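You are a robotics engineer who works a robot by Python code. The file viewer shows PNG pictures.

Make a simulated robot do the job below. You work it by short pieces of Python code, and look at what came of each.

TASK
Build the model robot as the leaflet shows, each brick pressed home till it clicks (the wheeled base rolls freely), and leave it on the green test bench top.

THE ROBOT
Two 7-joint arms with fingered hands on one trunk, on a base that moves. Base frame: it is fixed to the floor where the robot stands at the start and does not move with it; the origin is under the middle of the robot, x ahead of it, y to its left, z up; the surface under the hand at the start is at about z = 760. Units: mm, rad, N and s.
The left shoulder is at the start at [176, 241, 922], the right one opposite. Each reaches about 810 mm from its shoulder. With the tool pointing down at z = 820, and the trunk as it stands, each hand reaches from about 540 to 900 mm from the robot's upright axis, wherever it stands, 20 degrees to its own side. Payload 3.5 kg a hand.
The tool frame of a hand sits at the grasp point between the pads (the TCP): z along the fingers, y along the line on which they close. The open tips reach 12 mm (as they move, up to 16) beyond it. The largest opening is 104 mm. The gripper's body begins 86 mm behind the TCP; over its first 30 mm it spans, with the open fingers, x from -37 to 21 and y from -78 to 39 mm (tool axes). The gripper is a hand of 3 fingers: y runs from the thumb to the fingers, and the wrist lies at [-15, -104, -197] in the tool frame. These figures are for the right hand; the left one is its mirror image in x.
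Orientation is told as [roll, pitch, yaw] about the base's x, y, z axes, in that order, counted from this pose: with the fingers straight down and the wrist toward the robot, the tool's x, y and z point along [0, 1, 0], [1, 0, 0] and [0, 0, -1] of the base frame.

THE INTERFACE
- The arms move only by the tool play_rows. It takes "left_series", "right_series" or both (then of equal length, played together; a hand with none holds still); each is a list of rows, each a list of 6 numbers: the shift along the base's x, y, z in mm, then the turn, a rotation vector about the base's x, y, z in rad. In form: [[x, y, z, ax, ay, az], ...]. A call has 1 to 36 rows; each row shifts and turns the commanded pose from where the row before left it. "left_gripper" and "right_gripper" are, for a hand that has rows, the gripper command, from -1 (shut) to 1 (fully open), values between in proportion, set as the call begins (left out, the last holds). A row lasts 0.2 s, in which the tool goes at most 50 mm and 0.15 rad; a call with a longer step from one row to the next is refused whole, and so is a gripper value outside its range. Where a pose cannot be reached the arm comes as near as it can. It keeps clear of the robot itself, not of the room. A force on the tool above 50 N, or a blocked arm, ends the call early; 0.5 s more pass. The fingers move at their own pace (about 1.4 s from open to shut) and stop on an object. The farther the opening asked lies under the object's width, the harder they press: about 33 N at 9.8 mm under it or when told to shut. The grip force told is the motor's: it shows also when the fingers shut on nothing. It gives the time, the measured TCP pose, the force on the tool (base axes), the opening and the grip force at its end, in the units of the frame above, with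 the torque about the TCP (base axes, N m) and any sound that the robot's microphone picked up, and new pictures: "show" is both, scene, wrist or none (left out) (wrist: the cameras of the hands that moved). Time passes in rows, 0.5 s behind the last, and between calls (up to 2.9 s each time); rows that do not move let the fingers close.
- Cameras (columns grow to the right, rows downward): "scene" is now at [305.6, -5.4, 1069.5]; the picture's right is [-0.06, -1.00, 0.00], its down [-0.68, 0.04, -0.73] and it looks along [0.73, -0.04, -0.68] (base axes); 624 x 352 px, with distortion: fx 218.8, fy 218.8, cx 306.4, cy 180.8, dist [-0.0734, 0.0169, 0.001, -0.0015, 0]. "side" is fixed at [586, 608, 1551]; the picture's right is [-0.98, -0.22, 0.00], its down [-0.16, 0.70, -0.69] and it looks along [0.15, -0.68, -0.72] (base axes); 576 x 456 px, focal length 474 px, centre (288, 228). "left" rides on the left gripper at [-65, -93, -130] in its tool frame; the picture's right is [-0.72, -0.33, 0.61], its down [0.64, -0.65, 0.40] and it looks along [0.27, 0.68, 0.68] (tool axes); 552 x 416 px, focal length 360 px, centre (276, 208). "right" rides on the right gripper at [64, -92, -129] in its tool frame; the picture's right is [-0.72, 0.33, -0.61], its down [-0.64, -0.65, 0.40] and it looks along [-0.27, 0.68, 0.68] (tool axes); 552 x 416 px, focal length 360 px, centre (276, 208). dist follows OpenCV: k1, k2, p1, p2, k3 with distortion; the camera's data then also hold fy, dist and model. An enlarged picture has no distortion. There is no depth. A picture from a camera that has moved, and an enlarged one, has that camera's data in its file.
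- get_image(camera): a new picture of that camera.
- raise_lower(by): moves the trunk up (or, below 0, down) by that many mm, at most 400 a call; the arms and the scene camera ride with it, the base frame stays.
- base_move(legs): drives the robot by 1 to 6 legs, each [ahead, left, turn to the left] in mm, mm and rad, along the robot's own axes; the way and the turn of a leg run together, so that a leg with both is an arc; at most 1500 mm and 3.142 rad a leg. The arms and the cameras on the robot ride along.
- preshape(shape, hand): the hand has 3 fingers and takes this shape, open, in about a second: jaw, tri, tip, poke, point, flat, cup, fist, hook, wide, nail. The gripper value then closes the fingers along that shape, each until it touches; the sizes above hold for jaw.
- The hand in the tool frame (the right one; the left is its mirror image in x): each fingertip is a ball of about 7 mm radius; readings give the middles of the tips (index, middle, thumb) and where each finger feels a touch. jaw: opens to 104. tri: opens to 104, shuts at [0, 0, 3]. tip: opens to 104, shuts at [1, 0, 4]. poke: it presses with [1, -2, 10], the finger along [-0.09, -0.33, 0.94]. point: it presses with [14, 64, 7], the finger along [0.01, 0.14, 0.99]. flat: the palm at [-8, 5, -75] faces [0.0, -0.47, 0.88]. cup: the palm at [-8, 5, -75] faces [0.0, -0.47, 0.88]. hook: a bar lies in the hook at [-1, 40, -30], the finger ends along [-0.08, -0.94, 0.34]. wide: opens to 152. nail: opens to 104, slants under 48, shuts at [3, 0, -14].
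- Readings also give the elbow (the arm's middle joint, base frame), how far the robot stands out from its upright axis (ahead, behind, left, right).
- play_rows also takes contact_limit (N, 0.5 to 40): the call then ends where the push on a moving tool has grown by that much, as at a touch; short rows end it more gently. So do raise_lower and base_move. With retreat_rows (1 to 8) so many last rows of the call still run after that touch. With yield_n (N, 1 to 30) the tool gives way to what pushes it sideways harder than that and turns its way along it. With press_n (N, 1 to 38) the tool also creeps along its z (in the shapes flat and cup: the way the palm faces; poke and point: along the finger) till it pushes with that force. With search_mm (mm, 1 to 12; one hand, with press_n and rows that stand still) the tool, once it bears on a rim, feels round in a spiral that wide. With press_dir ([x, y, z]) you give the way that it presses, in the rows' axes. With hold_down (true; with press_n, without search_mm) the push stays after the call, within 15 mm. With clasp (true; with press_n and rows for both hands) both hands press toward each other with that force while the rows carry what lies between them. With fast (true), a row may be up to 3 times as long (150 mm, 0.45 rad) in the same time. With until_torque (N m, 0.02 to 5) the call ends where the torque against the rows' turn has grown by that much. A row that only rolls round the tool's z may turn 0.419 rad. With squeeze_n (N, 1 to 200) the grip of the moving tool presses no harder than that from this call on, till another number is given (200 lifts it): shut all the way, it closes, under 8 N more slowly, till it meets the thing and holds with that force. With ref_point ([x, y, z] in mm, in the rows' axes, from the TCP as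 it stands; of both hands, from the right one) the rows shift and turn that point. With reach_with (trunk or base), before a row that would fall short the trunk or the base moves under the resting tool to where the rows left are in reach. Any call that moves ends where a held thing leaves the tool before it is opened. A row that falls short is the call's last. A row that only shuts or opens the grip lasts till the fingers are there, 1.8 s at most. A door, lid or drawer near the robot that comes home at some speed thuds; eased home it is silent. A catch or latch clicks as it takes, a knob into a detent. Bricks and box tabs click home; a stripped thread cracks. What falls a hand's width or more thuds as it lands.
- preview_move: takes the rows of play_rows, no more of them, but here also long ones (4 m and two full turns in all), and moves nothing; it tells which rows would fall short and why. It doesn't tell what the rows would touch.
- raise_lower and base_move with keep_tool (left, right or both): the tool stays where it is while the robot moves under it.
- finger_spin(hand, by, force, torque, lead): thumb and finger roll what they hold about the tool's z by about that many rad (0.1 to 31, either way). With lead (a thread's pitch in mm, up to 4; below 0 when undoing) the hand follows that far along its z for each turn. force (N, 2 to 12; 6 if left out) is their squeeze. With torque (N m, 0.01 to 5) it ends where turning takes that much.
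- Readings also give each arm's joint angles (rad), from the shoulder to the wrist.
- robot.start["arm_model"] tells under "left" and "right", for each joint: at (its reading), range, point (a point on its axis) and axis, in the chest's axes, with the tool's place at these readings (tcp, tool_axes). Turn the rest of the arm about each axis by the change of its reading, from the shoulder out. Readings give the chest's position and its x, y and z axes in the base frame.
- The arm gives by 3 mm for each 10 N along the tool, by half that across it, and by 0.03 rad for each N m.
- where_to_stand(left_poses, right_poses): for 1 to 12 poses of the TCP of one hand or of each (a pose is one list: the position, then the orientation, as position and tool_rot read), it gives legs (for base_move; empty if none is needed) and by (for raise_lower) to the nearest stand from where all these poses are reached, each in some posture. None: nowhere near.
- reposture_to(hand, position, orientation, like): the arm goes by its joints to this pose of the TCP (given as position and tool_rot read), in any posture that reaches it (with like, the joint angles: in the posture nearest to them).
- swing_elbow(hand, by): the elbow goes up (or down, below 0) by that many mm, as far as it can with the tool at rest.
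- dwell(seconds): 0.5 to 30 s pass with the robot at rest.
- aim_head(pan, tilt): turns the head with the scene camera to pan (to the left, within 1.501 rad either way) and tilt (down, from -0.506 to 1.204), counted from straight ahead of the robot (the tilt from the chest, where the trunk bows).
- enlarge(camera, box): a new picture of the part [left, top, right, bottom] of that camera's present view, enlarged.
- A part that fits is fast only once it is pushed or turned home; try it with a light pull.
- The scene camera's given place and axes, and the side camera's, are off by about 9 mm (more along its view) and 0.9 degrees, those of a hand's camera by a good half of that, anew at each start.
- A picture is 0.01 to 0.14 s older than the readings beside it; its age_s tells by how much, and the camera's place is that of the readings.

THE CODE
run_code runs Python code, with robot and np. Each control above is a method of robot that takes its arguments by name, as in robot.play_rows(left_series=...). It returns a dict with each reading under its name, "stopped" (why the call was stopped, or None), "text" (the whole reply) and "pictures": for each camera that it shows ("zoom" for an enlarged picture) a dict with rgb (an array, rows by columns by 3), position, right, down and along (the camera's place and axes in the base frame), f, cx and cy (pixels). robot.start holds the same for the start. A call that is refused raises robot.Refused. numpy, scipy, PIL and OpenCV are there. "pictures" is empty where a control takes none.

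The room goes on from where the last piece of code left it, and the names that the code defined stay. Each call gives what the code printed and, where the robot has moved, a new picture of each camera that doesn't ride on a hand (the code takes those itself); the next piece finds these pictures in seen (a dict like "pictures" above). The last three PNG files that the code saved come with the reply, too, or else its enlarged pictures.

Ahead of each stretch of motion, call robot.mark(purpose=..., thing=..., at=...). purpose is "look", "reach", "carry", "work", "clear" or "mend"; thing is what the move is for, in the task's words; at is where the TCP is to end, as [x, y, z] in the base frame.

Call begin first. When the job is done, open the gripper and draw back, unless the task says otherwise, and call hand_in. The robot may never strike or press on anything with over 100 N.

Request:
begin()

```text
The code runs in /workdir/runs/start0.
t: 0.0
left_position: [452.7, 177.1, 1048.9]
left_tool_rot: [0.0, -0.002, 0.0]
left_force: [0.6, 0.5, 0.3]
left_wrist_torque: [0.01, 0.02, -0.01]
left_grip_width: 103.6
left_finger_force: 0.1
left_shape: jaw
left_fingertips: [[-5.5, 58.4, 3.2], [10.8, 59.2, 4.3], [-0.1, -58.8, 2.4]]
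left_joint angles: [2.742, 0.737, -1.114, 1.967, 1.833, -2.011, 1.3]
left_elbow: [349.1, 423.8, 1091.8]
right_position: [472.4, -279.9, 986.3]
right_tool_rot: [0.0, 0.0, 0.0]
right_force: [0.2, 1.3, -0.7]
right_wrist_torque: [0.02, 0.01, -0.01]
right_grip_width: 103.7
right_finger_force: 0.1
right_shape: jaw
right_fingertips: [[6.3, 58.0, 3.5], [-10.3, 59.5, 4.0], [-0.1, -59.4, 2.3]]
right_joint angles: [0.628, 2.197, 0.565, 2.138, 2.049, -1.29, 0.817]
right_elbow: [163.0, -476.2, 1113.0]
trunk travel left (down, up): [-25.0, 729.0]
robot x, y, heading: [0.9, 1.0, 0.002]
stands out: [550.0, 240.0, 495.0, 553.0]
chest position: [158.1, 0.0, 931.9]
chest axes: [[0.8984, 0.0, -0.4392], [0.0, 1.0, 0.0], [0.4392, 0.0, 0.8984]]
head pan, tilt: [-0.058, 0.745]
at 0 s; pictures: scene, side
```

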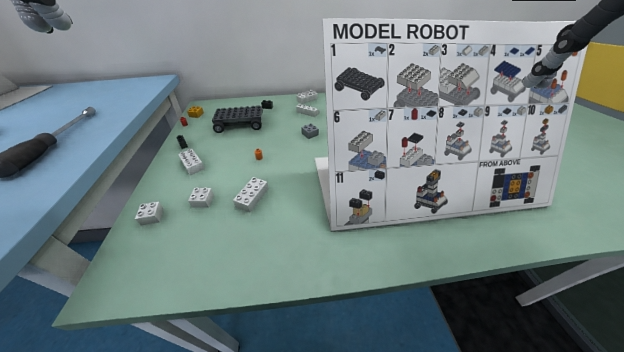

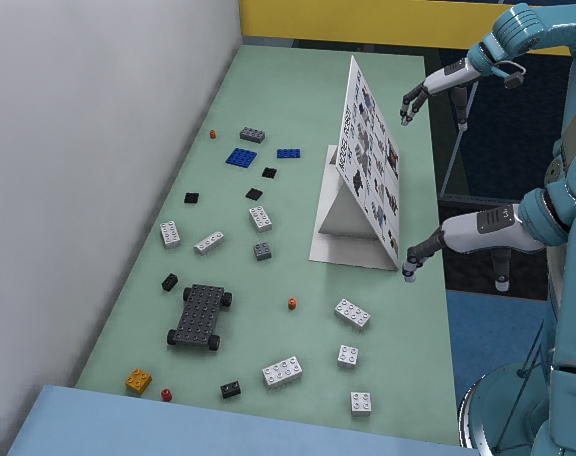

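```python
import numpy as np, cv2
from PIL import Image
print({k:(v if k!='pictures' else list(v.keys())) for k,v in robot.start.items() if k not in('text',)})
def save(p,name):
    Image.fromarray(np.asarray(p['rgb']).astype(np.uint8)).save(name)
r=robot.enlarge(camera='scene',box=[320,10,590,235])
print(r['text']); print({k:v for k,v in r['pictures']['zoom'].items() if k!='rgb'}, r['pictures']['zoom']['rgb'].shape)
save(r['pictures']['zoom'],'a.png')
```

```text
{'stopped': None, 't': 0.0, 'left_position': [452.7, 177.1, 1048.9], 'left_tool_rot': [0.0, -0.002, 0.0], 'left_force': [0.6, 0.5, 0.3], 'left_wrist_torque': [0.01, 0.02, -0.01], 'left_grip_width': 103.6, 'left_finger_force': 0.1, 'left_shape': 'jaw', 'left_fingertips': [[-5.5, 58.4, 3.2], [10.8, 59.2, 4.3], [-0.1, -58.8, 2.4]], 'left_joint angles': [2.742, 0.737, -1.114, 1.967, 1.833, -2.011, 1.3], 'left_elbow': [349.1, 423.8, 1091.8], 'right_position': [472.4, -279.9, 986.3], 'right_tool_rot': [0.0, 0.0, 0.0], 'right_force': [0.2, 1.3, -0.7], 'right_wrist_torque': [0.02, 0.01, -0.01], 'right_grip_width': 103.7, 'right_finger_force': 0.1, 'right_shape': 'jaw', 'right_fingertips': [[6.3, 58.0, 3.5], [-10.3, 59.5, 4.0], [-0.1, -59.4, 2.3]], 'right_joint angles': [0.628, 2.197, 0.565, 2.138, 2.049, -1.29, 0.817], 'right_elbow': [163.0, -476.2, 1113.0], 'trunk travel left (down, up)': [-25.0, 729.0], 'robot x, y, heading': [0.9, 1.0, 0.002], 'stands out': [550.0, 240.0, 495.0, 553.0], 'chest position': [158.1, 0.0, 931.9], 'chest axes': [[0.8984, 0.0, -0.4392], [0.0, 1.0, 0.0], [0.4392, 0.0, 0.8984]], 'head pan, tilt': [-0.058, 0.745], 'pictures': ['scene', 'right', 'left', 'side'], 'arm_model': {'left': {'at': [2.74139, 0.73601, -1.11387, 1.96611, 1.83207, -2.0101, 1.30097], 'range': [[-1.15192, 2.96706], [-0.40143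, 2.56563], [-2.56563, 2.56563], [0.03491, 2.51327], [-2.86234, 2.86234], [-2.00713, 2.00713], [-3.00197, 3.00197]], 'point': [[20.0, 173.5, 0.0], [20.0, 240.5, 0.0], [46.1, 301.3, 61.8], [102.1, 423.9, 226.8], [83.9, 356.6, 289.2], [32.8, 191.5, 366.4], [81.9, 191.5, 341.5]], 'axis': [[0.0, -1.0, 0.0], [-0.921, 0.0, 0.3896], [-0.2887, -0.6713, -0.6826], [0.9419, -0.3271, -0.0767], [0.2697, 0.8723, -0.4078], [-0.4368, -0.2666, -0.8592], [-0.8914, -0.0001, 0.4532]], 'slides': [False, False, False, False, False, False, False], 'tcp': [213.3, 176.4, 235.1], 'tool_axes': [[-0.0001, 1.0, 0.0], [0.8984, 0.0001, 0.4392], [0.4392, 0.0001, -0.8984]]}, 'right': {'at': [0.62884, 2.19772, 0.56584, 2.13733, 2.04954, -1.28927, 0.81647], 'range': [[-1.15192, 2.96706], [-0.40143, 2.56563], [-2.56563, 2.56563], [0.03491, 2.51327], [-2.86234, 2.86234], [-2.00713, 2.00713], [-3.00197, 3.00197]], 'point': [[20.0, -173.5, 0.0], [20.0, -240.5, 0.0], [-11.2, -313.8, 42.9], [-71.8, -475.7, 167.4], [-24.9, -428.1, 233.0], [78.4, -295.6, 320.2], [127.4, -295.6, 295.3]], 'axis': [[0.0, -1.0, 0.0], [-0.8087, 0.0, -0.5882], [-0.345, -0.8099, 0.4744], [-0.8357, 0.4952, 0.2375], [0.5457, 0.7001, 0.4606], [0.3302, -0.6848, 0.6497], [0.8915, -0.0001, -0.4531]], 'slides': [False, False, False, False, False, False, False], 'tcp': [258.8, -280.5, 188.9], 'tool_axes': [[0.0001, 1.0, 0.0], [0.8984, 0.0, 0.4393], [0.4393, 0.0, -0.8984]]}}}
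1.43 times; it has an f, cx and cy of its own
{'position': array([ 305.6,   -5.4, 1069.5]), 'right': array([-0.0579, -0.9983,  0.    ]), 'down': array([-0.6771,  0.0393, -0.7349]), 'along': array([ 0.7336, -0.0426, -0.6782]), 'f': 312.7, 'cx': 120.6, 'cy': 266.3, 'age_s': 0.106} (350, 624, 3)
at 0 s; pictures: a.png
```

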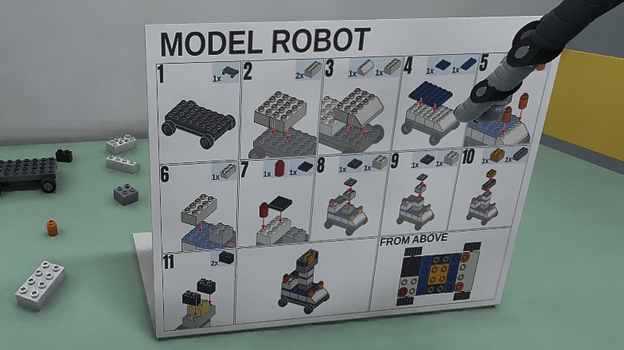

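```python
def zoom(cam,box,name=None):
    r=robot.enlarge(camera=cam,box=box)
    p=r['pictures']['zoom']
    if name: save(p,name)
    return p
p=zoom('scene',[328,38,440,112],'a.png');print(p['rgb'].shape,p['f'])
p=zoom('scene',[432,38,544,112],'b.png')
p=zoom('scene',[328,102,440,176],'c.png')
```

```text
(350, 624, 3) 934.4
at 0 s; pictures: a.png, b.png, c.png
```

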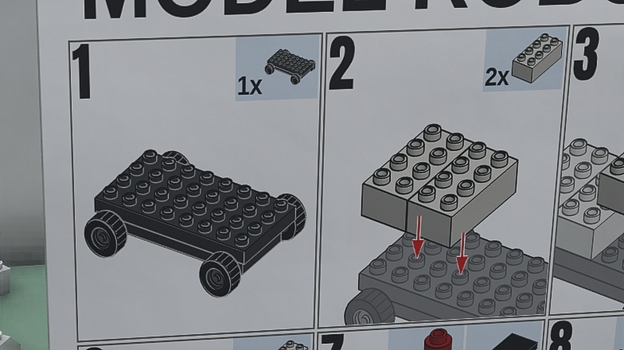

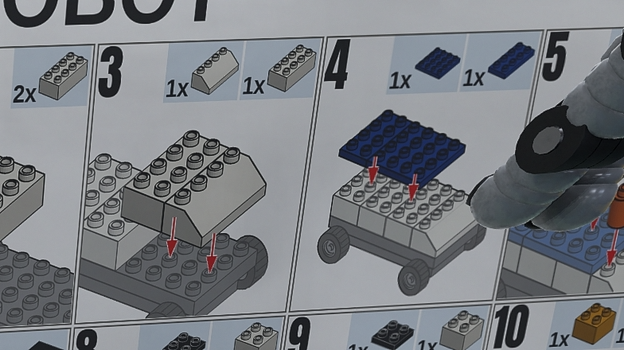

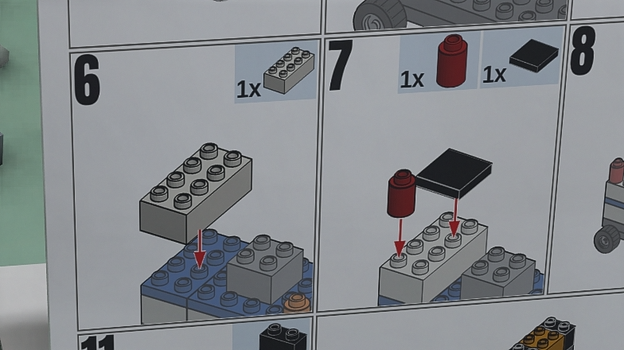

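```python
p=zoom('scene',[432,100,566,166],'a.png')
p=zoom('scene',[330,165,460,232],'b.png')
p=zoom('scene',[470,153,564,215],'c.png')
```

```text
at 0 s; pictures: a.png, b.png, c.png
```

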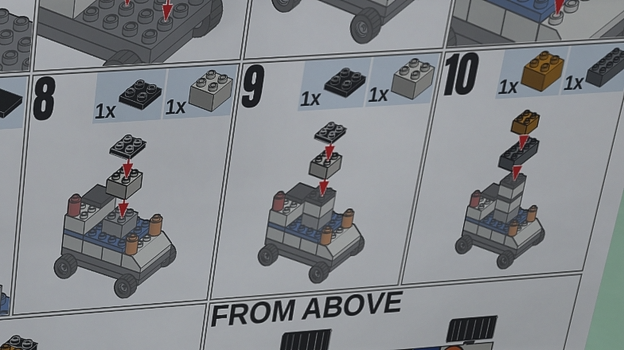

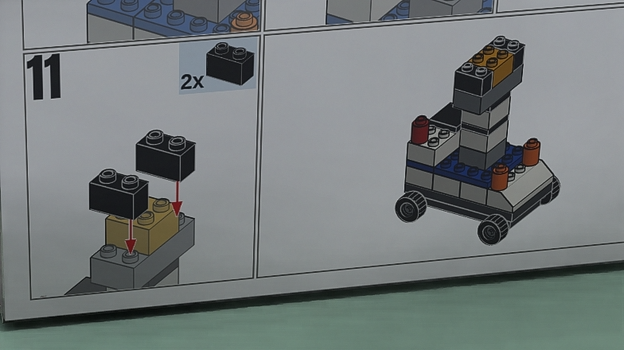

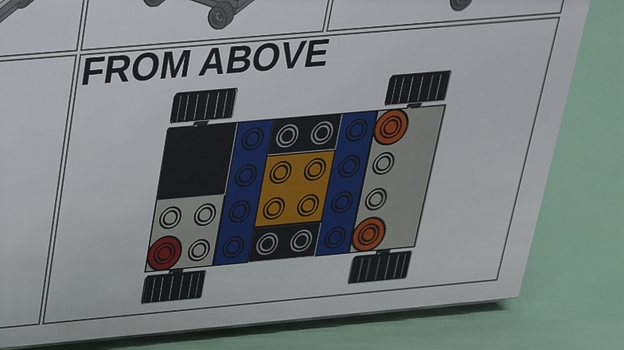

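```python
for c in ['left','right']:
    r=robot.get_image(camera=c); p=r['pictures'][c]; save(p,c+'.png'); print({k:v for k,v in p.items() if k!='rgb'})
```

```text
{'position': array([ 358.5,  110.5, 1178. ]), 'right': array([-0.3269, -0.7185, -0.6139]), 'down': array([-0.6517,  0.6418, -0.4042]), 'along': array([ 0.6845,  0.2679, -0.6781]), 'f': 360.1, 'cx': 276.0, 'cy': 208.0, 'age_s': 0.1}
{'position': array([ 382.5, -215.2, 1116.5]), 'right': array([ 0.3263, -0.7197,  0.6128]), 'down': array([-0.6542, -0.6398, -0.4032]), 'along': array([ 0.6823, -0.2693, -0.6796]), 'f': 360.1, 'cx': 276.0, 'cy': 208.0, 'age_s': 0.096}
at 0 s; pictures: left.png, right.png
```

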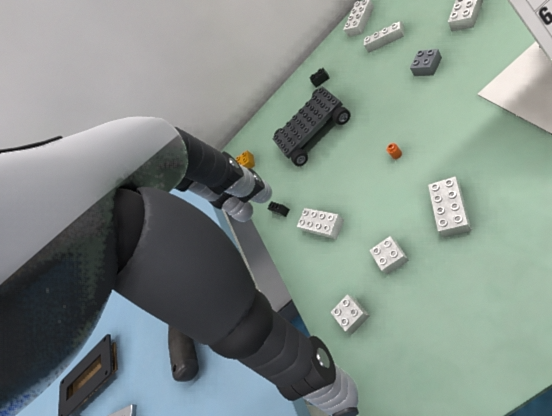

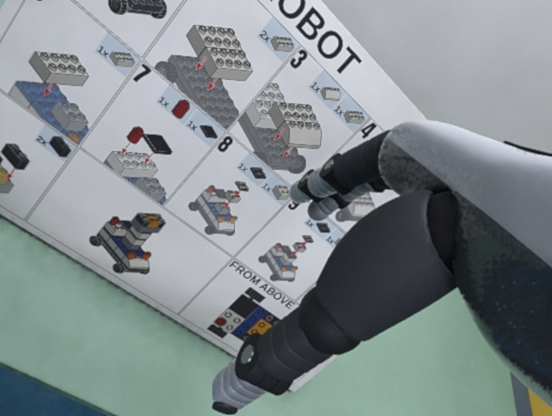

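```python
p=zoom('side',[110,260,300,420],'a.png');print(p['rgb'].shape,p['f'])
p=zoom('side',[140,110,320,290],'b.png')
p=zoom('side',[250,285,400,430],'c.png')
```

```text
(456, 576, 3) 1350.5
at 0 s; pictures: a.png, b.png, c.png
```

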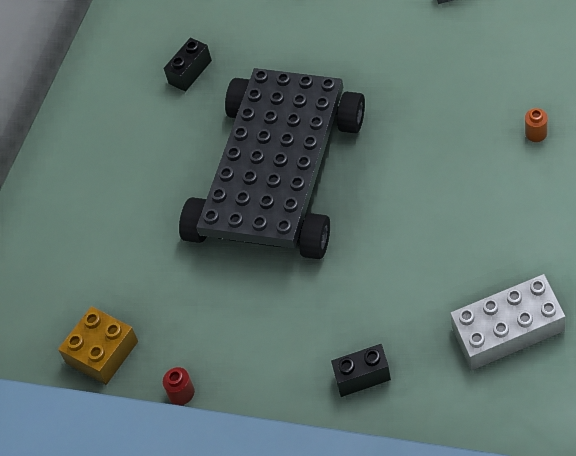

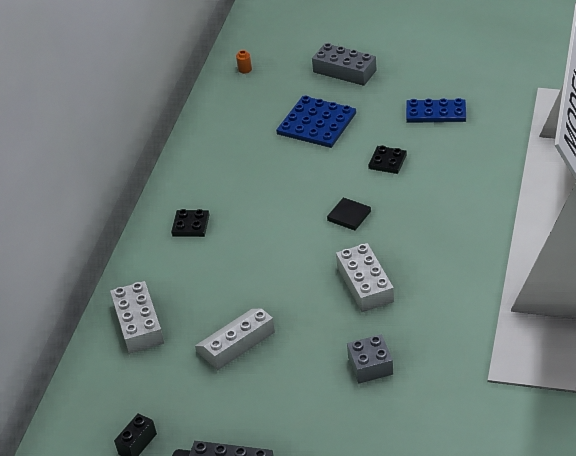

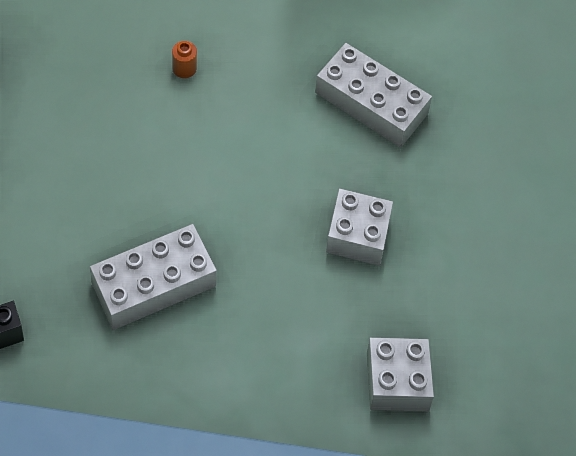

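```python
S0=robot.start['pictures']
for c in S0: print(c,{k:v for k,v in S0[c].items() if k!='rgb'})
def ray(p,u,v):
    f=p['f']; fy=p.get('fy',f)
    x=(u-p['cx'])/f; y=(v-p['cy'])/fy
    if p.get('dist') is not None:
        K=np.array([[f,0,p['cx']],[0,fy,p['cy']],[0,0,1]])
        x,y=cv2.undistortPoints(np.array([[[u,v]]],float),K,np.array(p['dist'],float))[0,0]
    d=x*np.array(p['right'])+y*np.array(p['down'])+np.array(p['along'])
    return np.array(p['position'],float),d/np.linalg.norm(d)
def onz(p,u,v,z):
    o,d=ray(p,u,v); return o+d*(z-o[2])/d[2]
side=S0['side']
px={'base':(199,315,790),'w24a':(352,311,780),'w24b':(282,370,780),'w24c':(260,216,780),'w24d':(170,232,780),'slope':(209,241,780),'w22a':(348,354,780),'w22b':(361,402,780),'g22':(262,249,780),'g24':(252,133,780),'b44':(241,157,766),'b24':(288,153,766),'k22a':(269,172,766),'k22b':(191,197,766),'tile':(254,194,766),'o1':(292,301,780),'o2':(212,132,780),'red':(166,393,780),'y22':(138,378,780),'k12a':(170,280,780),'k12b':(230,388,780),
'leaf_foot1':(309,260,760),'leaf_foot2':(398,270,760),'leaf_foot3':(328,145,760),'tab1':(460,446,760),'tab2':(424,56,760),'tab3':(241,45,760),'tab4':(75,387,760)}
for k,(u,v,z) in px.items(): print(k,onz(side,u,v,z).round(0))
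sc=S0['scene']
for k,(u,v,z) in {'w24a':(250,191,780),'w22a':(200,194,780),'w22b':(148,209,780),'w24b':(190,158,780),'base':(238,113,790),'o1':(258,151,780),'lf1':(331,231,760),'lf2':(553,205,760),'tab':(53,325,760)}.items(): print('scene',k,onz(sc,u,v,z).round(0))
p=zoom('scene',[484,40,540,106],'a.png')
p=zoom('scene',[520,38,582,108],'b.png')
p=zoom('scene',[518,98,572,158],'c.png')
```

```text
scene {'position': array([ 305.6,   -5.4, 1069.5]), 'right': array([-0.0579, -0.9983,  0.    ]), 'down': array([-0.6771,  0.0393, -0.7349]), 'along': array([ 0.7336, -0.0426, -0.6782]), 'f': 218.8, 'cx': 306.4, 'cy': 180.8, 'fy': 218.8, 'dist': array([-0.0734,  0.0169,  0.001 , -0.0015,  0.    ]), 'model': 'radial', 'age_s': 0.106}
right {'position': array([ 382.5, -215.2, 1116.5]), 'right': array([ 0.3263, -0.7197,  0.6128]), 'down': array([-0.6542, -0.6398, -0.4032]), 'along': array([ 0.6823, -0.2693, -0.6796]), 'f': 360.1, 'cx': 276.0, 'cy': 208.0, 'age_s': 0.096}
left {'position': array([ 358.5,  110.5, 1178. ]), 'right': array([-0.3269, -0.7185, -0.6139]), 'down': array([-0.6517,  0.6418, -0.4042]), 'along': array([ 0.6845,  0.2679, -0.6781]), 'f': 360.1, 'cx': 276.0, 'cy': 208.0, 'age_s': 0.1}
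side {'position': array([ 586.,  608., 1551.]), 'right': array([-0.9764, -0.2159,  0.    ]), 'down': array([-0.1555,  0.7033, -0.6937]), 'along': array([ 0.1498, -0.6773, -0.7203]), 'f': 473.9, 'cx': 288.0, 'cy': 228.0, 'age_s': 0.092}
base [859. 152. 790.]
w24a [577.  74. 780.]
w24b [682. 223. 780.]
w24c [ 818. -141.  780.]
w24d [1002.  -48.  780.]
slope [908. -41. 780.]
w22a [573. 167. 780.]
w22b [540. 250. 780.]
g22 [788. -43. 780.]
g24 [ 924. -456.  780.]
b44 [ 930. -362.  766.]
b24 [ 810. -406.  766.]
k22a [ 841. -316.  766.]
k22b [1005. -182.  766.]
tile [ 856. -226.  766.]
o1 [696.  76. 780.]
o2 [1035. -436.  780.]
red [864. 306. 780.]
y22 [922. 291. 780.]
k12a [950.  79. 780.]
k12b [761. 274. 780.]
leaf_foot1 [685. -51. 760.]
leaf_foot2 [494. -65. 760.]
leaf_foot3 [ 711. -473.  760.]
tab1 [376. 279. 760.]
tab2 [  461. -1071.   760.]
tab3 [ 1122. -1014.   760.]
tab4 [1031.  322.  760.]
scene w24a [597.  83. 780.]
scene w22a [594. 176. 780.]
scene w22b [562. 260. 780.]
scene w24b [710. 233. 780.]
scene base [909. 158. 790.]
scene o1 [726.  82. 780.]
scene lf1 [514. -59. 760.]
scene lf2 [ 541. -514.  760.]
scene tab [390. 312. 760.]
at 0 s; pictures: a.png, b.png, c.png
```

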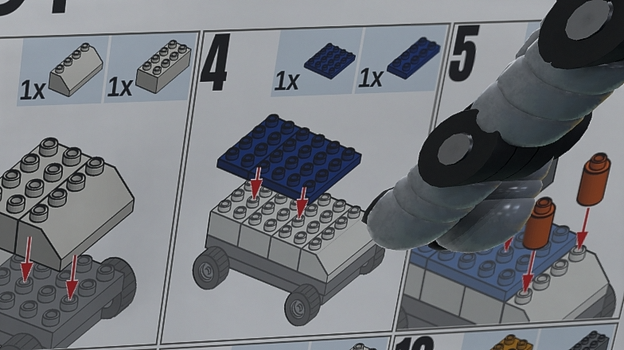

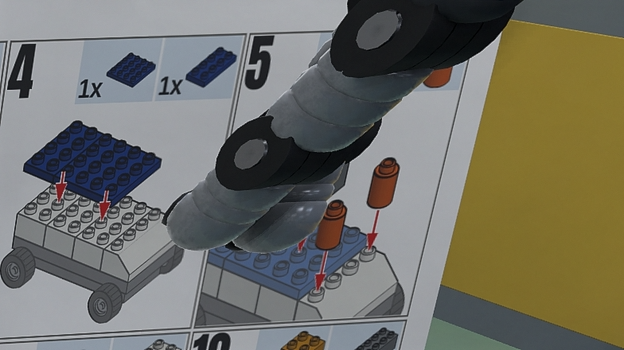

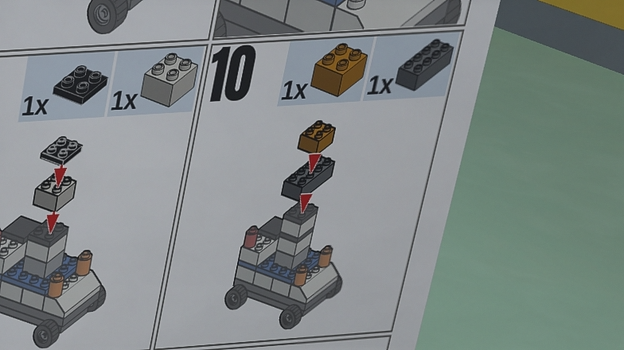

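```python
p=zoom('side',[152,278,248,354],'a.png');print(p['rgb'].shape,p['f'],p['cx'],p['cy'])
p=zoom('side',[215,115,311,191],'b.png')
p=zoom('scene',[180,85,284,143],'c.png');print(p['rgb'].shape,p['f'])
```

```text
(456, 576, 3) 2843.2 816.0 -300.0
(350, 624, 3) 1245.5
at 0 s; pictures: a.png, b.png, c.png
```

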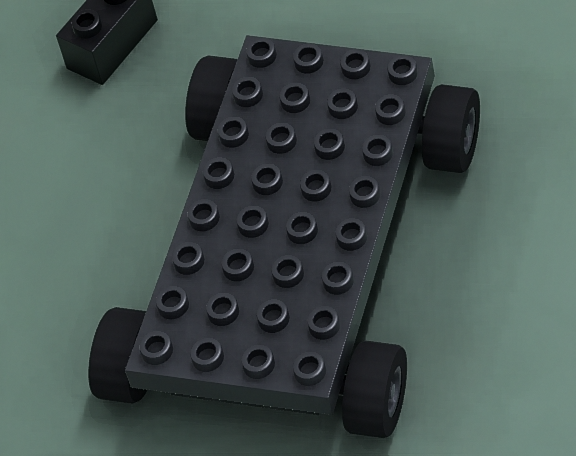

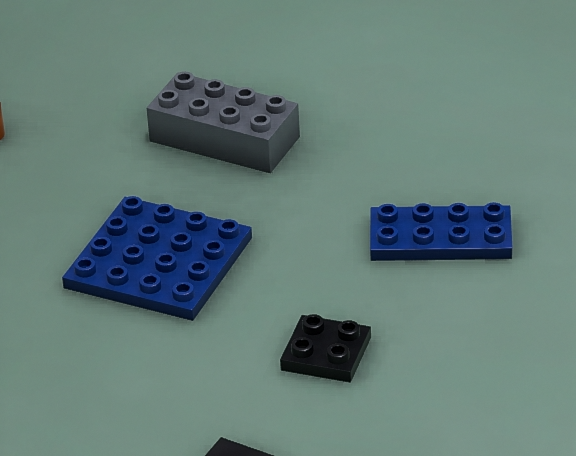

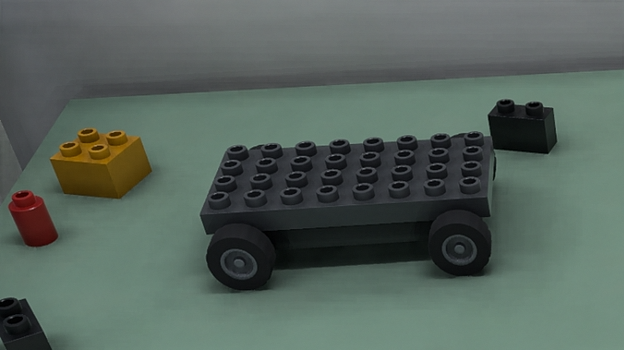

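```python
import time,pickle
import os; print(os.getcwd(), os.cpu_count())
pb=zoom('side',[152,278,248,354])
P=[onz(pb,u,v,793) for u,v in [(262,50),(403,66),(156,346),(309,366)]]
print(np.round(P,1),[np.linalg.norm(P[i]-P[j]).round(1) for i,j in [(0,1),(2,3),(0,2),(1,3)]])
p=zoom('left',[266,82,358,168],'a.png');print(p['rgb'].shape,p['f'])
p=zoom('left',[180,150,290,233],'b.png')
p=zoom('side',[385,205,525,310],'c.png')
```

```text
/workdir/runs/start0 2
[[887.9  91.8 793. ]
 [840.3  88.  793. ]
 [880.5 204.5 793. ]
 [832.8 201.  793. ]] [np.float64(47.8), np.float64(47.8), np.float64(112.9), np.float64(113.2)]
(416, 552, 3) 1741.7
at 0 s; pictures: a.png, b.png, c.png
```

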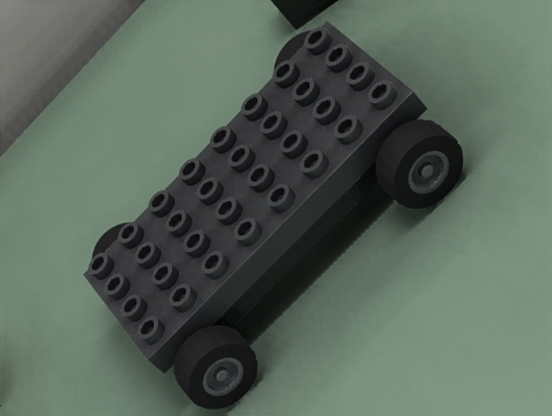

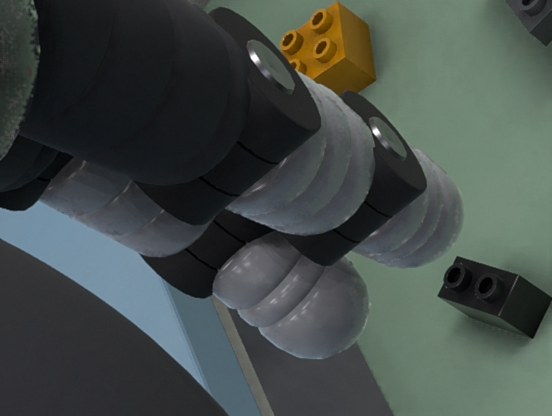

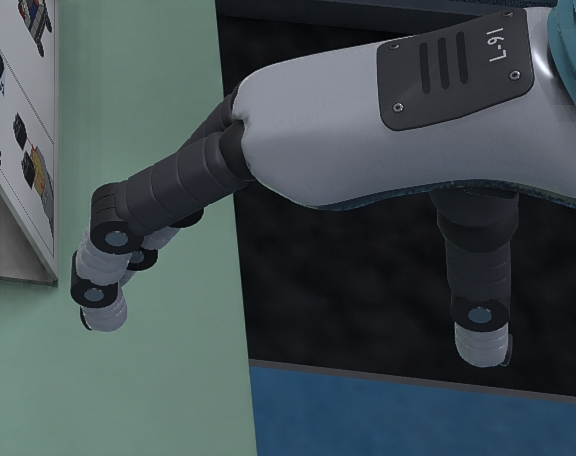

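```python
lib=r'''
import numpy as np, cv2, pickle, time
from PIL import Image
from scipy.spatial.transform import Rotation as Rot
from scipy.optimize import least_squares
from scipy.ndimage import map_coordinates, gaussian_filter
G=dict(ro=4.8,ri=2.9,sh=3.6,gap=0.1,H=19.2,HP=6.4)
def Tm(R=None,t=None):
    T=np.eye(4)
    if R is not None: T[:3,:3]=R
    if t is not None: T[:3,3]=t
    return T
def Rz(a): return Rot.from_rotvec([0,0,a]).as_matrix()
def Txy(x,y,z,yaw): return Tm(Rz(yaw),[x,y,z])
def T6(v): return Tm(Rot.from_rotvec(v[3:6]).as_matrix(),v[:3])
def ap(T,P): return np.asarray(P)@T[:3,:3].T+T[:3,3]
R0=np.array([[0,1,0],[1,0,0],[0,0,-1.]]).T
def rpy2R(r): return Rot.from_euler('xyz',r).as_matrix()@R0
def R2rpy(R): return Rot.from_matrix(R@R0.T).as_euler('xyz')
def toolT(r,h): return Tm(rpy2R(r[h+'_tool_rot']),r[h+'_position'])
def camT(p):
    R=np.array([p['right'],p['down'],p['along']],float).T
    U,_,Vt=np.linalg.svd(R); return Tm(U@Vt,np.array(p['position'],float))
CAL={c:np.zeros(6) for c in ['scene','side','left','right']}
def cT(p,cal=None):
    return p['T']@T6((cal or CAL)[p['cam']])
def projT(p,T,P):
    Q=(np.asarray(P,float)-T[:3,3])@T[:3,:3]
    x=Q[...,0]/Q[...,2]; y=Q[...,1]/Q[...,2]
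    if p.get('dist') is not None:
        k1,k2,p1,p2,k3=p['dist']; r2=x*x+y*y; s=1+k1*r2+k2*r2**2+k3*r2**3
        x,y=x*s+2*p1*x*y+p2*(r2+2*x*x), y*s+p1*(r2+2*y*y)+2*p2*x*y
    return np.stack([p['f']*x+p['cx']-0.5,p.get('fy',p['f'])*y+p['cy']-0.5],-1)
def proj(p,P,cal=None): return projT(p,cT(p,cal),P)
def ray(p,u,v):
    f=p['f']; fy=p.get('fy',f); u=u+0.5; v=v+0.5
    x=(u-p['cx'])/f; y=(v-p['cy'])/fy
    if p.get('dist') is not None:
        K=np.array([[f,0,p['cx']],[0,fy,p['cy']],[0,0,1]])
        x,y=cv2.undistortPoints(np.array([[[u,v]]],float),K,np.array(p['dist'],float))[0,0]
    T=cT(p); d=T[:3,:3]@np.array([x,y,1.]); return T[:3,3].copy(),d/np.linalg.norm(d)
def onz(p,u,v,z):
    o,d=ray(p,u,v); return o+d*(z-o[2])/d[2]
def tri(*obs):
    A=np.zeros((3,3));b=np.zeros(3)
    for p,u,v in obs:
        o,d=ray(p,u,v); M=np.eye(3)-np.outer(d,d); A+=M; b+=M@o
    return np.linalg.solve(A,b)
def prep(p,cam):
    p=dict(p); p['cam']=cam; p['T']=camT(p); p['rgb']=np.asarray(p['rgb']).astype(np.uint8); return p
def save(p,name):
    Image.fromarray(p['rgb'] if isinstance(p,dict) else p).save(name)
# ---- part models: origin bottom centre, X long, Z up
def seg(a,b,step=1.5,m=0.8):
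    a=np.array(a,float);b=np.array(b,float);L=np.linalg.norm(b-a);n=max(2,int(L/step))
    t=np.linspace(m/L,1-m/L,n)[:,None]; return a+t*(b-a),np.tile((b-a)/L,(n,1))
def circ(c,r,n=20):
    a=np.arange(n)*2*np.pi/n; return np.array(c,float)+r*np.stack([np.cos(a),np.sin(a),0*a],1),np.stack([-np.sin(a),np.cos(a),0*a],1)
def boxpl(lo,hi):
    N=np.vstack([np.eye(3),-np.eye(3)]); return N,np.r_[hi,-np.array(lo,float)]
def cylpl(c,r,z0,z1,n=16):
    a=np.arange(n)*2*np.pi/n; N=np.stack([np.cos(a),np.sin(a),0*a],1)
    return np.vstack([N,[0,0,1],[0,0,-1]]),np.r_[N[:,:2]@np.array(c[:2],float)+r*np.cos(np.pi/n),z1,-z0]
def model(kind,g=None):
    g=g or G
    nx,ny,h,typ={'24':(4,2,g['H'],'b'),'22':(2,2,g['H'],'b'),'12':(2,1,g['H'],'b'),'p44':(4,4,g['HP'],'b'),'p24':(4,2,g['HP'],'b'),'p22':(2,2,g['HP'],'b'),'tile':(2,2,g['HP'],'t'),'slope':(4,2,g['H'],'s'),'round':(1,1,g['H'],'r'),'base':(8,4,g.get('HB',9.6),'b')}[kind]
    a=nx*8-g['gap'];b=ny*8-g['gap'];E=[];S=[];tag=[]
    st=[((i-(nx-1)/2)*16,(j-(ny-1)/2)*16) for i in range(nx) for j in range(ny)]
    def add(e,t): E.append(e); tag.extend([t]*len(e[0]))
    if typ in 'bt':
        c=[(-a,-b),(a,-b),(a,b),(-a,b)]
        for i in range(4):
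            add(seg((*c[i],h),(*c[(i+1)%4],h)),0); add(seg((*c[i],0),(*c[(i+1)%4],0)),1); add(seg((*c[i],0),(*c[i],h)),0)
        S.append(boxpl([-a,-b,0],[a,b,h]))
        if typ=='t': st=[]
    elif typ=='s':   # studs on +Y side, slope falls to -Y
        st=[s for s in st if s[1]>0]; l=g.get('lip',3.4); y0=g.get('sy',0.0)
        pr=[(b,0),(b,h),(y0,h),(-b,l),(-b,0)]
        for i in range(5):
            add(seg((-a,*pr[i]),(a,*pr[i])),1 if pr[i][1]==0 else 0)
            for s in(-a,a): add(seg((s,*pr[i]),(s,*pr[(i+1)%5])),1 if i==4 else 0)
        N,d=boxpl([-a,-b,0],[a,b,h]); n=np.array([0,-(h-l),b+y0]);n=n/np.linalg.norm(n)
        S.append((np.vstack([N,n]),np.r_[d,n@np.array([0,y0,h])]))
    else:
        r=g.get('rr',7.9); add(circ((0,0,h),r,40),0); add(circ((0,0,0),r,40),1); S.append(cylpl((0,0),r,0,h,32))
    n=40 if typ=='r' else 20
    for s in st:
        add(circ((*s,h+g['sh']),g['ro'],n),2); add(circ((*s,h+g['sh']),g['ri'],n*3//5),3); add(circ((*s,h),g['ro'],n),4)
        S.append(cylpl(s,g['ro'],h,h+g['sh']))
    return dict(kind=kind,P=np.vstack([e[0] for e in E]),D=np.vstack([e[1] for e in E]),tag=np.array(tag),S=S,h=h,a=a,b=b,st=st,typ=typ)
def blocked(P,o,m,T,eps=0.06):
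    Ti=np.linalg.inv(T); P=ap(Ti,P); o=ap(Ti,o); D=o-P; out=np.zeros(len(P),bool)
    for N,d in m['S']:
        num=(d-eps)-P@N.T; den=D@N.T
        with np.errstate(divide='ignore',invalid='ignore'): t=num/den
        hi=np.where(den>1e-12,t,np.inf).min(1); lo=np.where(den<-1e-12,t,-np.inf).max(1)
        par=((np.abs(den)<=1e-12)&(num<0)).any(1)
        out|=(np.maximum(lo,0)<np.minimum(hi,1))&~par
    return out
def visible(p,m,T,others=(),cal=None):
    C=cT(p,cal); P=ap(T,m['P']); uv=projT(p,C,P); H,W=p['rgb'].shape[:2]
    ok=(uv[:,0]>3)&(uv[:,0]<W-4)&(uv[:,1]>3)&(uv[:,1]<H-4)&((P-C[:3,3])@C[:3,2]>5)
    if p.get('mask') is not None:
        i=np.where(ok)[0]; ok[i]=p['mask'][uv[i,1].astype(int),uv[i,0].astype(int)]
    for mm,TT in [(m,T)]+list(others):
        i=np.where(ok)[0]
        if len(i): ok[i]=~blocked(P[i],C[:3,3],mm,TT)
    return ok
def grads(p,s):
    k=('g',s)
    if k not in p:
        I=np.sqrt(p['rgb'].astype(np.float32)+4)*16
        I=cv2.GaussianBlur(I,(0,0),s)
        p[k]=(cv2.Sobel(I,cv2.CV_32F,1,0,ksize=3)/8,cv2.Sobel(I,cv2.CV_32F,0,1,ksize=3)/8)
    return p[k]
def samp(I,uv):
    sh=uv.shape[:-1]; u=uv.reshape(-1,2).astype(np.float32); n=len(u); w=1000; pad=(-n)%w
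    u=np.vstack([u,np.zeros((pad,2),np.float32)]).reshape(-1,w,2)
    return cv2.remap(I,u[...,0],u[...,1],cv2.INTER_LINEAR,borderMode=cv2.BORDER_REPLICATE).reshape(-1,3)[:n].reshape(*sh,3)
def uvn(p,m,T,idx,cal=None):
    C=cT(p,cal); P=ap(T,m['P'][idx]); uv=projT(p,C,P); t=projT(p,C,P+0.1*m['D'][idx]@T[:3,:3].T)-uv
    t/=np.linalg.norm(t,axis=1,keepdims=True)+1e-12; return uv,np.stack([-t[:,1],t[:,0]],1)
def edgeval(p,uv,n,s):
    gx,gy=grads(p,s); g=samp(gx,uv)*n[...,0:1]+samp(gy,uv)*n[...,1:2]; return np.sqrt((g*g).mean(-1))
def match(p,m,T,R,others=(),s=1.0,thr=1.5,tags=None):
    ok=visible(p,m,T,others)
    if tags is not None: ok&=np.isin(m['tag'],tags)
    idx=np.where(ok)[0]
    if len(idx)==0: return None
    uv,n=uvn(p,m,T,idx); ts=np.arange(-R,R+0.01,0.25)
    V=edgeval(p,uv[:,None]+ts[None,:,None]*n[:,None],n[:,None],s)
    pk=np.zeros_like(V,bool); pk[:,1:-1]=(V[:,1:-1]>=V[:,:-2])&(V[:,1:-1]>V[:,2:])
    sc=np.where(pk,np.minimum(V,25)**0.7*np.exp(-0.5*(ts/(0.7*R))**2),0); j=sc.argmax(1); v=V[np.arange(len(j)),j]
    g=(sc.max(1)>0)&(v>thr)
    return dict(idx=idx[g],q=(uv+ts[j][:,None]*n)[g],n=n[g],w=np.sqrt(np.minimum(v[g]/8,1)),nvis=len(idx))
def score(p,m,T,s=1.5,idx=None):
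    if idx is None: idx=np.where(visible(p,m,T))[0]
    if len(idx)==0: return 0
    uv,n=uvn(p,m,T,idx); return np.sqrt(np.minimum(edgeval(p,uv,n,s),20)).mean()
def draw(p,items,name=None,gain=1.0,sc=1,col=(255,0,255)):
    I=(255*(p['rgb']/255.)**gain).astype(np.uint8)
    if sc!=1: I=cv2.resize(I,None,fx=sc,fy=sc,interpolation=cv2.INTER_CUBIC)
    for k,(m,T) in enumerate(items):
        ok=visible(p,m,T,[it for j,it in enumerate(items) if j!=k]); uv=(proj(p,ap(T,m['P'][ok]))+0.5)*sc-0.5
        for u,v in uv: I[int(round(v)),int(round(u))]=col
    if name: save(I,name)
    return I
def shiftsearch(p,m,T,R=40,s=1.5,others=()):
    idx=np.where(visible(p,m,T,others))[0]
    if len(idx)>400: idx=idx[np.linspace(0,len(idx)-1,400).astype(int)]
    uv,n=uvn(p,m,T,idx); gx,gy=grads(p,s); H,W=gx.shape[:2]
    d=np.arange(-R,R+1); acc=np.zeros((len(d),len(d)),np.float32)
    gxp=np.pad(gx,((R,R),(R,R),(0,0))); gyp=np.pad(gy,((R,R),(R,R),(0,0)))
    for (u,v),nn in zip(np.round(uv).astype(int),n.astype(np.float32)):
        g=gxp[v:v+2*R+1,u:u+2*R+1]*nn[0]+gyp[v:v+2*R+1,u:u+2*R+1]*nn[1]
        acc+=np.sqrt(np.minimum(np.sqrt((g*g).mean(-1)),20))
    j=np.unravel_index(acc.argmax(),acc.shape); return np.array([d[j[1]],d[j[0]]]),acc.max()/len(idx)
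def fit(pics,m,Tf,x0,Rs=(5,3,2,2),others=(),prior=None,tags=None,verbose=False):
    x=np.array(x0,float); xp=x.copy()
    for R in Rs:
        M=[(p,match(p,m,Tf(x),R,others,tags=tags)) for p in pics]; M=[(p,c) for p,c in M if c is not None and len(c['idx'])]
        def res(x):
            T=Tf(x); r=[((proj(p,ap(T,m['P'][c['idx']]))-c['q'])*c['n']).sum(1)*c['w'] for p,c in M]
            if prior is not None: r.append((x-xp)/np.array(prior))
            return np.concatenate(r)
        o=least_squares(res,x,loss='cauchy',f_scale=max(0.5,R/4),x_scale='jac'); x=o.x
    r=res(x); info=dict(n=len(r),nvis=sum(c['nvis'] for p,c in M),med=float(np.median(np.abs(r))),inl=float((np.abs(r)<1).mean()))
    return x,info
def locate(p,m,x,y,z,yaws,R=40):
    best=None
    for yaw in yaws:
        T=Txy(x,y,z,yaw); d,s=shiftsearch(p,m,T,R)
        if best is None or s>best[0]: best=(s,yaw,d)
    s,yaw,d=best; c=np.array([x,y,z+m['h']]); q=onz(p,*(proj(p,c)+d),c[2])
    xx,info=fit([p],m,lambda v:Txy(v[0],v[1],z,v[2]),[q[0],q[1],yaw],prior=[50,50,1]); info['s']=float(s)
    return xx,info
'''
open('lib.py','w').write(lib); exec(lib)
def zoom(cam,box,name=None):
    r=robot.enlarge(camera=cam,box=[int(round(b)) for b in box]); p=prep(r['pictures']['zoom'],cam)
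    if name: save(p,name)
    return p
def full(cam,name=None):
    p=prep(robot.get_image(camera=cam)['pictures'][cam],cam)
    if name: save(p,name)
    return p
SZ={'side':(576,456),'scene':(624,352),'left':(552,416),'right':(552,416)}
def zoomat(cam,u,v,k=6,name=None):
    W,H=SZ[cam]; w=W/k;h=H/k
    l=min(max(u-w/2,0),W-w); t=min(max(v-h/2,0),H-h)
    return zoom(cam,[l,t,l+w,t+h],name)
F0={c:prep(S0[c],c) for c in S0}
KIND={'base':'base','w24a':'24','w24b':'24','w24c':'24','w24d':'24','slope':'slope','w22a':'22','w22b':'22','g22':'22','g24':'24','b44':'p44','b24':'p24','k22a':'p22','k22b':'p22','tile':'tile','o1':'round','o2':'round','red':'round','y22':'22','k12a':'12','k12b':'12'}
MOD={k:model(k) for k in set(KIND.values())}
ZS={}; PS={}
for k in KIND:
    u,v,z=px[k]; ZS[k]=zoomat('side',u,v); m=MOD[KIND[k]]
    z0=760+(20 if k=='base' else 0)
    c=onz(F0['side'],u,v,z0+m['h'])
    per={'round':0.01,'22':90,'p22':90,'p44':90,'tile':90,'slope':360}.get(KIND[k],180)
    xx,info=locate(ZS[k],m,c[0],c[1],z0,np.radians(np.arange(0,per,4)),R=22)
    PS[k]=np.array([xx[0],xx[1],z0,xx[2]]); print(k,PS[k][:2].round(1),np.degrees(xx[2]).round(1),info)
def mosaic(ims,cols):
    ims=list(ims)
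    while len(ims)%cols: ims.append(np.zeros_like(ims[0]))
    return np.vstack([np.hstack(ims[i:i+cols]) for i in range(0,len(ims),cols)])
ims=[draw(ZS[k],[(MOD[KIND[k]],Txy(*PS[k]))],gain=0.7)[128:328,168:408] for k in KIND]
save(mosaic(ims,5),'a.png')
```

```text
base [860.6 146.3] 93.8 {'n': 1754, 'nvis': 1795, 'med': 0.49357388656928536, 'inl': 0.8335233751425314, 's': 2.063217878341675}
w24a [576.3  75.7] 153.7 {'n': 532, 'nvis': 577, 'med': 0.49579696108966664, 'inl': 0.9041353383458647, 's': 2.5110788345336914}
w24b [681.8 222.6] 36.8 {'n': 515, 'nvis': 573, 'med': 0.4913761894847352, 'inl': 0.8252427184466019, 's': 2.5433857440948486}
w24c [ 817.7 -140.2] 126.2 {'n': 540, 'nvis': 565, 'med': 0.40304005675058163, 'inl': 0.9314814814814815, 's': 2.557617425918579}
w24d [1003.   -48.1] 124.5 {'n': 557, 'nvis': 566, 'med': 0.461989609475741, 'inl': 0.9048473967684022, 's': 3.0096187591552734}
slope [911.3 -46.5] 57.0 {'n': 328, 'nvis': 435, 'med': 0.37369039024057515, 'inl': 0.9420731707317073, 's': 2.1847362518310547}
w22a [572.6 167.3] 86.9 {'n': 289, 'nvis': 311, 'med': 0.4857200712229297, 'inl': 0.889273356401384, 's': 2.7767770290374756}
w22b [540.3 249.1] 10.6 {'n': 295, 'nvis': 334, 'med': 0.48357545526527, 'inl': 0.8779661016949153, 's': 2.411818742752075}
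g22 [787.6 -44.8] 31.5 {'n': 304, 'nvis': 334, 'med': 0.33639028008641364, 'inl': 0.930921052631579, 's': 2.4332659244537354}
g24 [ 925.3 -459.2] 168.7 {'n': 517, 'nvis': 554, 'med': 0.40633184951701257, 'inl': 0.9245647969052224, 's': 2.7976574897766113}
b44 [ 929.1 -361.7] 81.1 {'n': 941, 'nvis': 945, 'med': 0.4489593968097254, 'inl': 0.8905419766206164, 's': 2.8564608097076416}
b24 [ 809.  -406.6] 13.4 {'n': 489, 'nvis': 509, 'med': 0.4640619451559049, 'inl': 0.8282208588957055, 's': 3.089103937149048}
k22a [ 840.1 -316. ] 87.6 {'n': 291, 'nvis': 302, 'med': 0.435716914189976, 'inl': 0.8419243986254296, 's': 2.960540294647217}
k22b [1003.4 -181.3] 11.5 {'n': 297, 'nvis': 303, 'med': 0.49452902827149336, 'inl': 0.8585858585858586, 's': 2.9439923763275146}
tile [ 856.4 -227.2] 75.3 {'n': 138, 'nvis': 138, 'med': 0.2950061070685449, 'inl': 0.7681159420289855, 's': 3.4635376930236816}
o1 [695.4  75.6] 1.8 {'n': 147, 'nvis': 149, 'med': 0.4422951447911465, 'inl': 0.8435374149659864, 's': 2.9778482913970947}
o2 [1035.4 -438.1] 0.5 {'n': 137, 'nvis': 141, 'med': 0.3849561334637418, 'inl': 0.7883211678832117, 's': 2.971992015838623}
red [865. 306.] -1.0 {'n': 133, 'nvis': 147, 'med': 0.4774883770001749, 'inl': 0.8872180451127819, 's': 2.8007547855377197}
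y22 [923.2 291.9] 76.0 {'n': 314, 'nvis': 335, 'med': 0.4903404442937071, 'inl': 0.802547770700637, 's': 2.6824495792388916}
k12a [952.4  78.2] 76.7 {'n': 206, 'nvis': 216, 'med': 0.6494407635073728, 'inl': 0.7281553398058253, 's': 2.8876819610595703}
k12b [761.2 272.5] 32.6 {'n': 213, 'nvis': 216, 'med': 0.5243591904970921, 'inl': 0.7276995305164319, 's': 2.8845975399017334}
at 0 s; pictures: a.png
```

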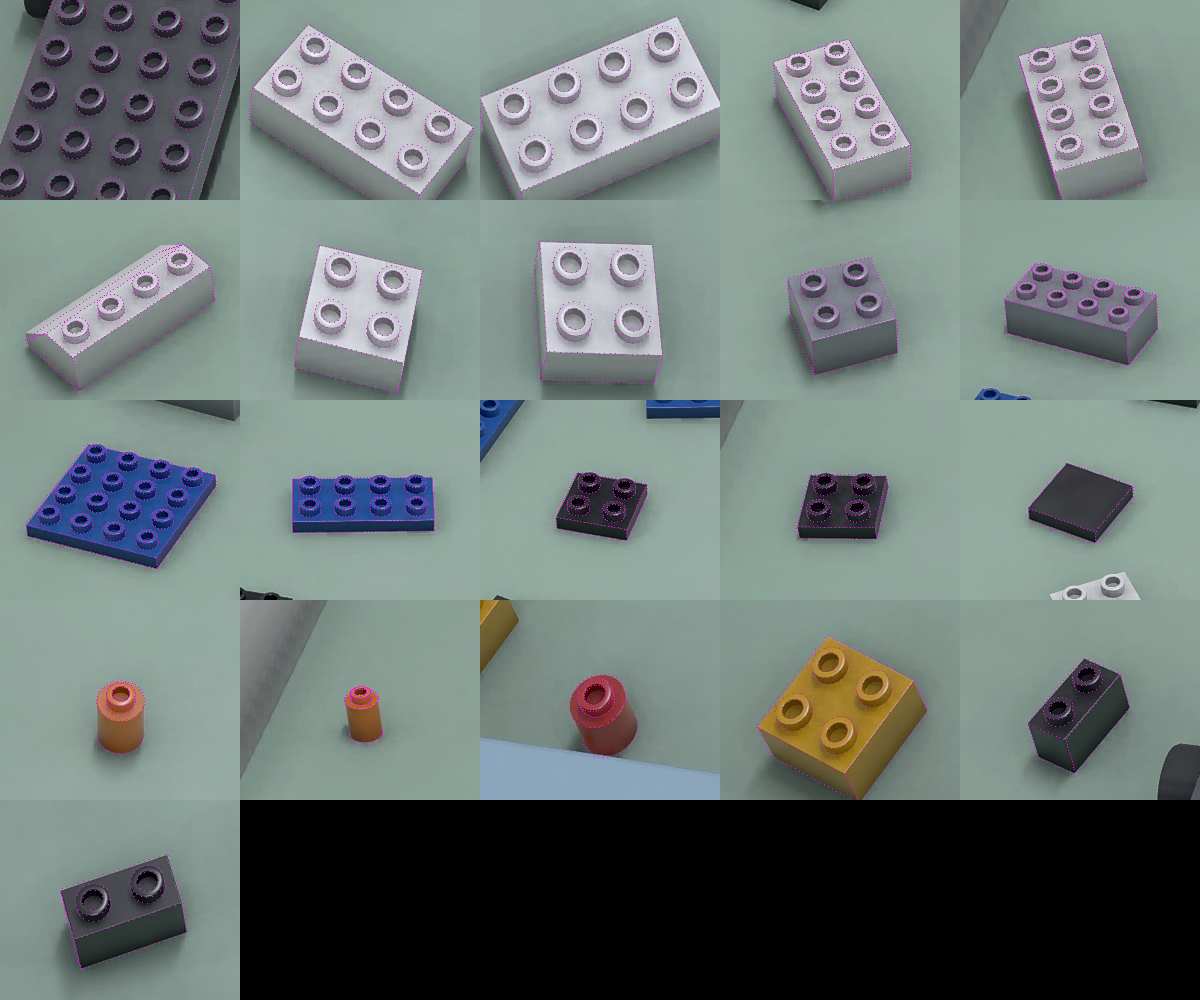

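```python
OBS=[(k,ZS[k]) for k in KIND]
init={'scene':{'w24a':(250,191),'w22a':(200,194),'w22b':(148,209),'w24b':(190,158),'base':(238,113),'o1':(258,151),'y22':(195,109),'red':(184,119),'k12a':(267,103),'k12b':(182,139),'g22':(310,129),'slope':(307,107),'w24d':(307,95)},
'left':{'w24a':(447,205),'w22a':(387,253),'w22b':(347,312),'w24b':(317,221),'base':(308,122),'o1':(392,149),'k12a':(318,75),'k12b':(277,208),'g22':(424,60),'slope':(383,34),'w24d':(356,16),'w24c':(463,12)}}
corr=[]
for cam in init:
    for k,(u,v) in init[cam].items():
        p=zoomat(cam,u,v,6 if not(k=='base' and cam=='left') else 4.5); m=MOD[KIND[k]]
        c=onz(F0[cam],u,v,PS[k][2]+m['h'])
        xx,info=locate(p,m,c[0],c[1],PS[k][2],PS[k][3]+np.radians(np.arange(-4,4.1,2)),R=30)
        print(cam,k,(xx[:2]-PS[k][:2]).round(1),np.degrees(xx[2]-PS[k][3]).round(1),round(info['inl'],2))
        T=Txy(xx[0],xx[1],PS[k][2],xx[2]); corr.append((k,p,match(p,m,T,2)))
        OBS.append((k,p))
for k in KIND: corr.append((k,ZS[k],match(ZS[k],MOD[KIND[k]],Txy(*PS[k]),2)))
```

```text
scene w24a [22.2  7.2] 0.4 0.69
scene w22a [21.8  9.9] 1.0 0.68
scene w22b [20.8 12.1] 0.1 0.68
scene w24b [29.8 13.1] -0.8 0.7
scene base [52.1 12.2] 0.4 0.66
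scene o1 [30.   5.8] 2.0 0.74
scene y22 [47.9 17.1] 0.3 0.6
scene red [43.8 17.1] -0.0 0.64
scene k12a [54.6  5.7] 3.8 0.7
scene k12b [35.7 15.1] -0.2 0.88
scene g22 [37.9  0.4] -0.7 0.68
scene slope [51.1 -2.1] 1.9 0.73
scene w24d [64.7 -3. ] -1.3 0.73
left w24a [5.  1.3] 0.3 0.67
left w22a [ 5.5 -0.2] -0.5 0.74
left w22b [ 6.4 -1.4] -0.3 0.75
left w24b [ 4.2 -2.5] -0.5 0.77
left base [ 3. -1.] -0.4 0.8
left o1 [2.9 0.2] -0.8 0.83
left k12a [-0.1 -1.8] -1.8 0.73
left k12b [ 3.3 -4. ] -0.6 0.87
left g22 [0.8 1.8] -0.2 0.77
left slope [-1.   0.9] -0.4 0.8
left w24d [-2.5 -0.2] -0.2 0.79
left w24c [-9.5 16.4] -0.3 0.85
at 0 s; pictures: 067_zoom.png, 068_zoom.png, 069_zoom.png
```

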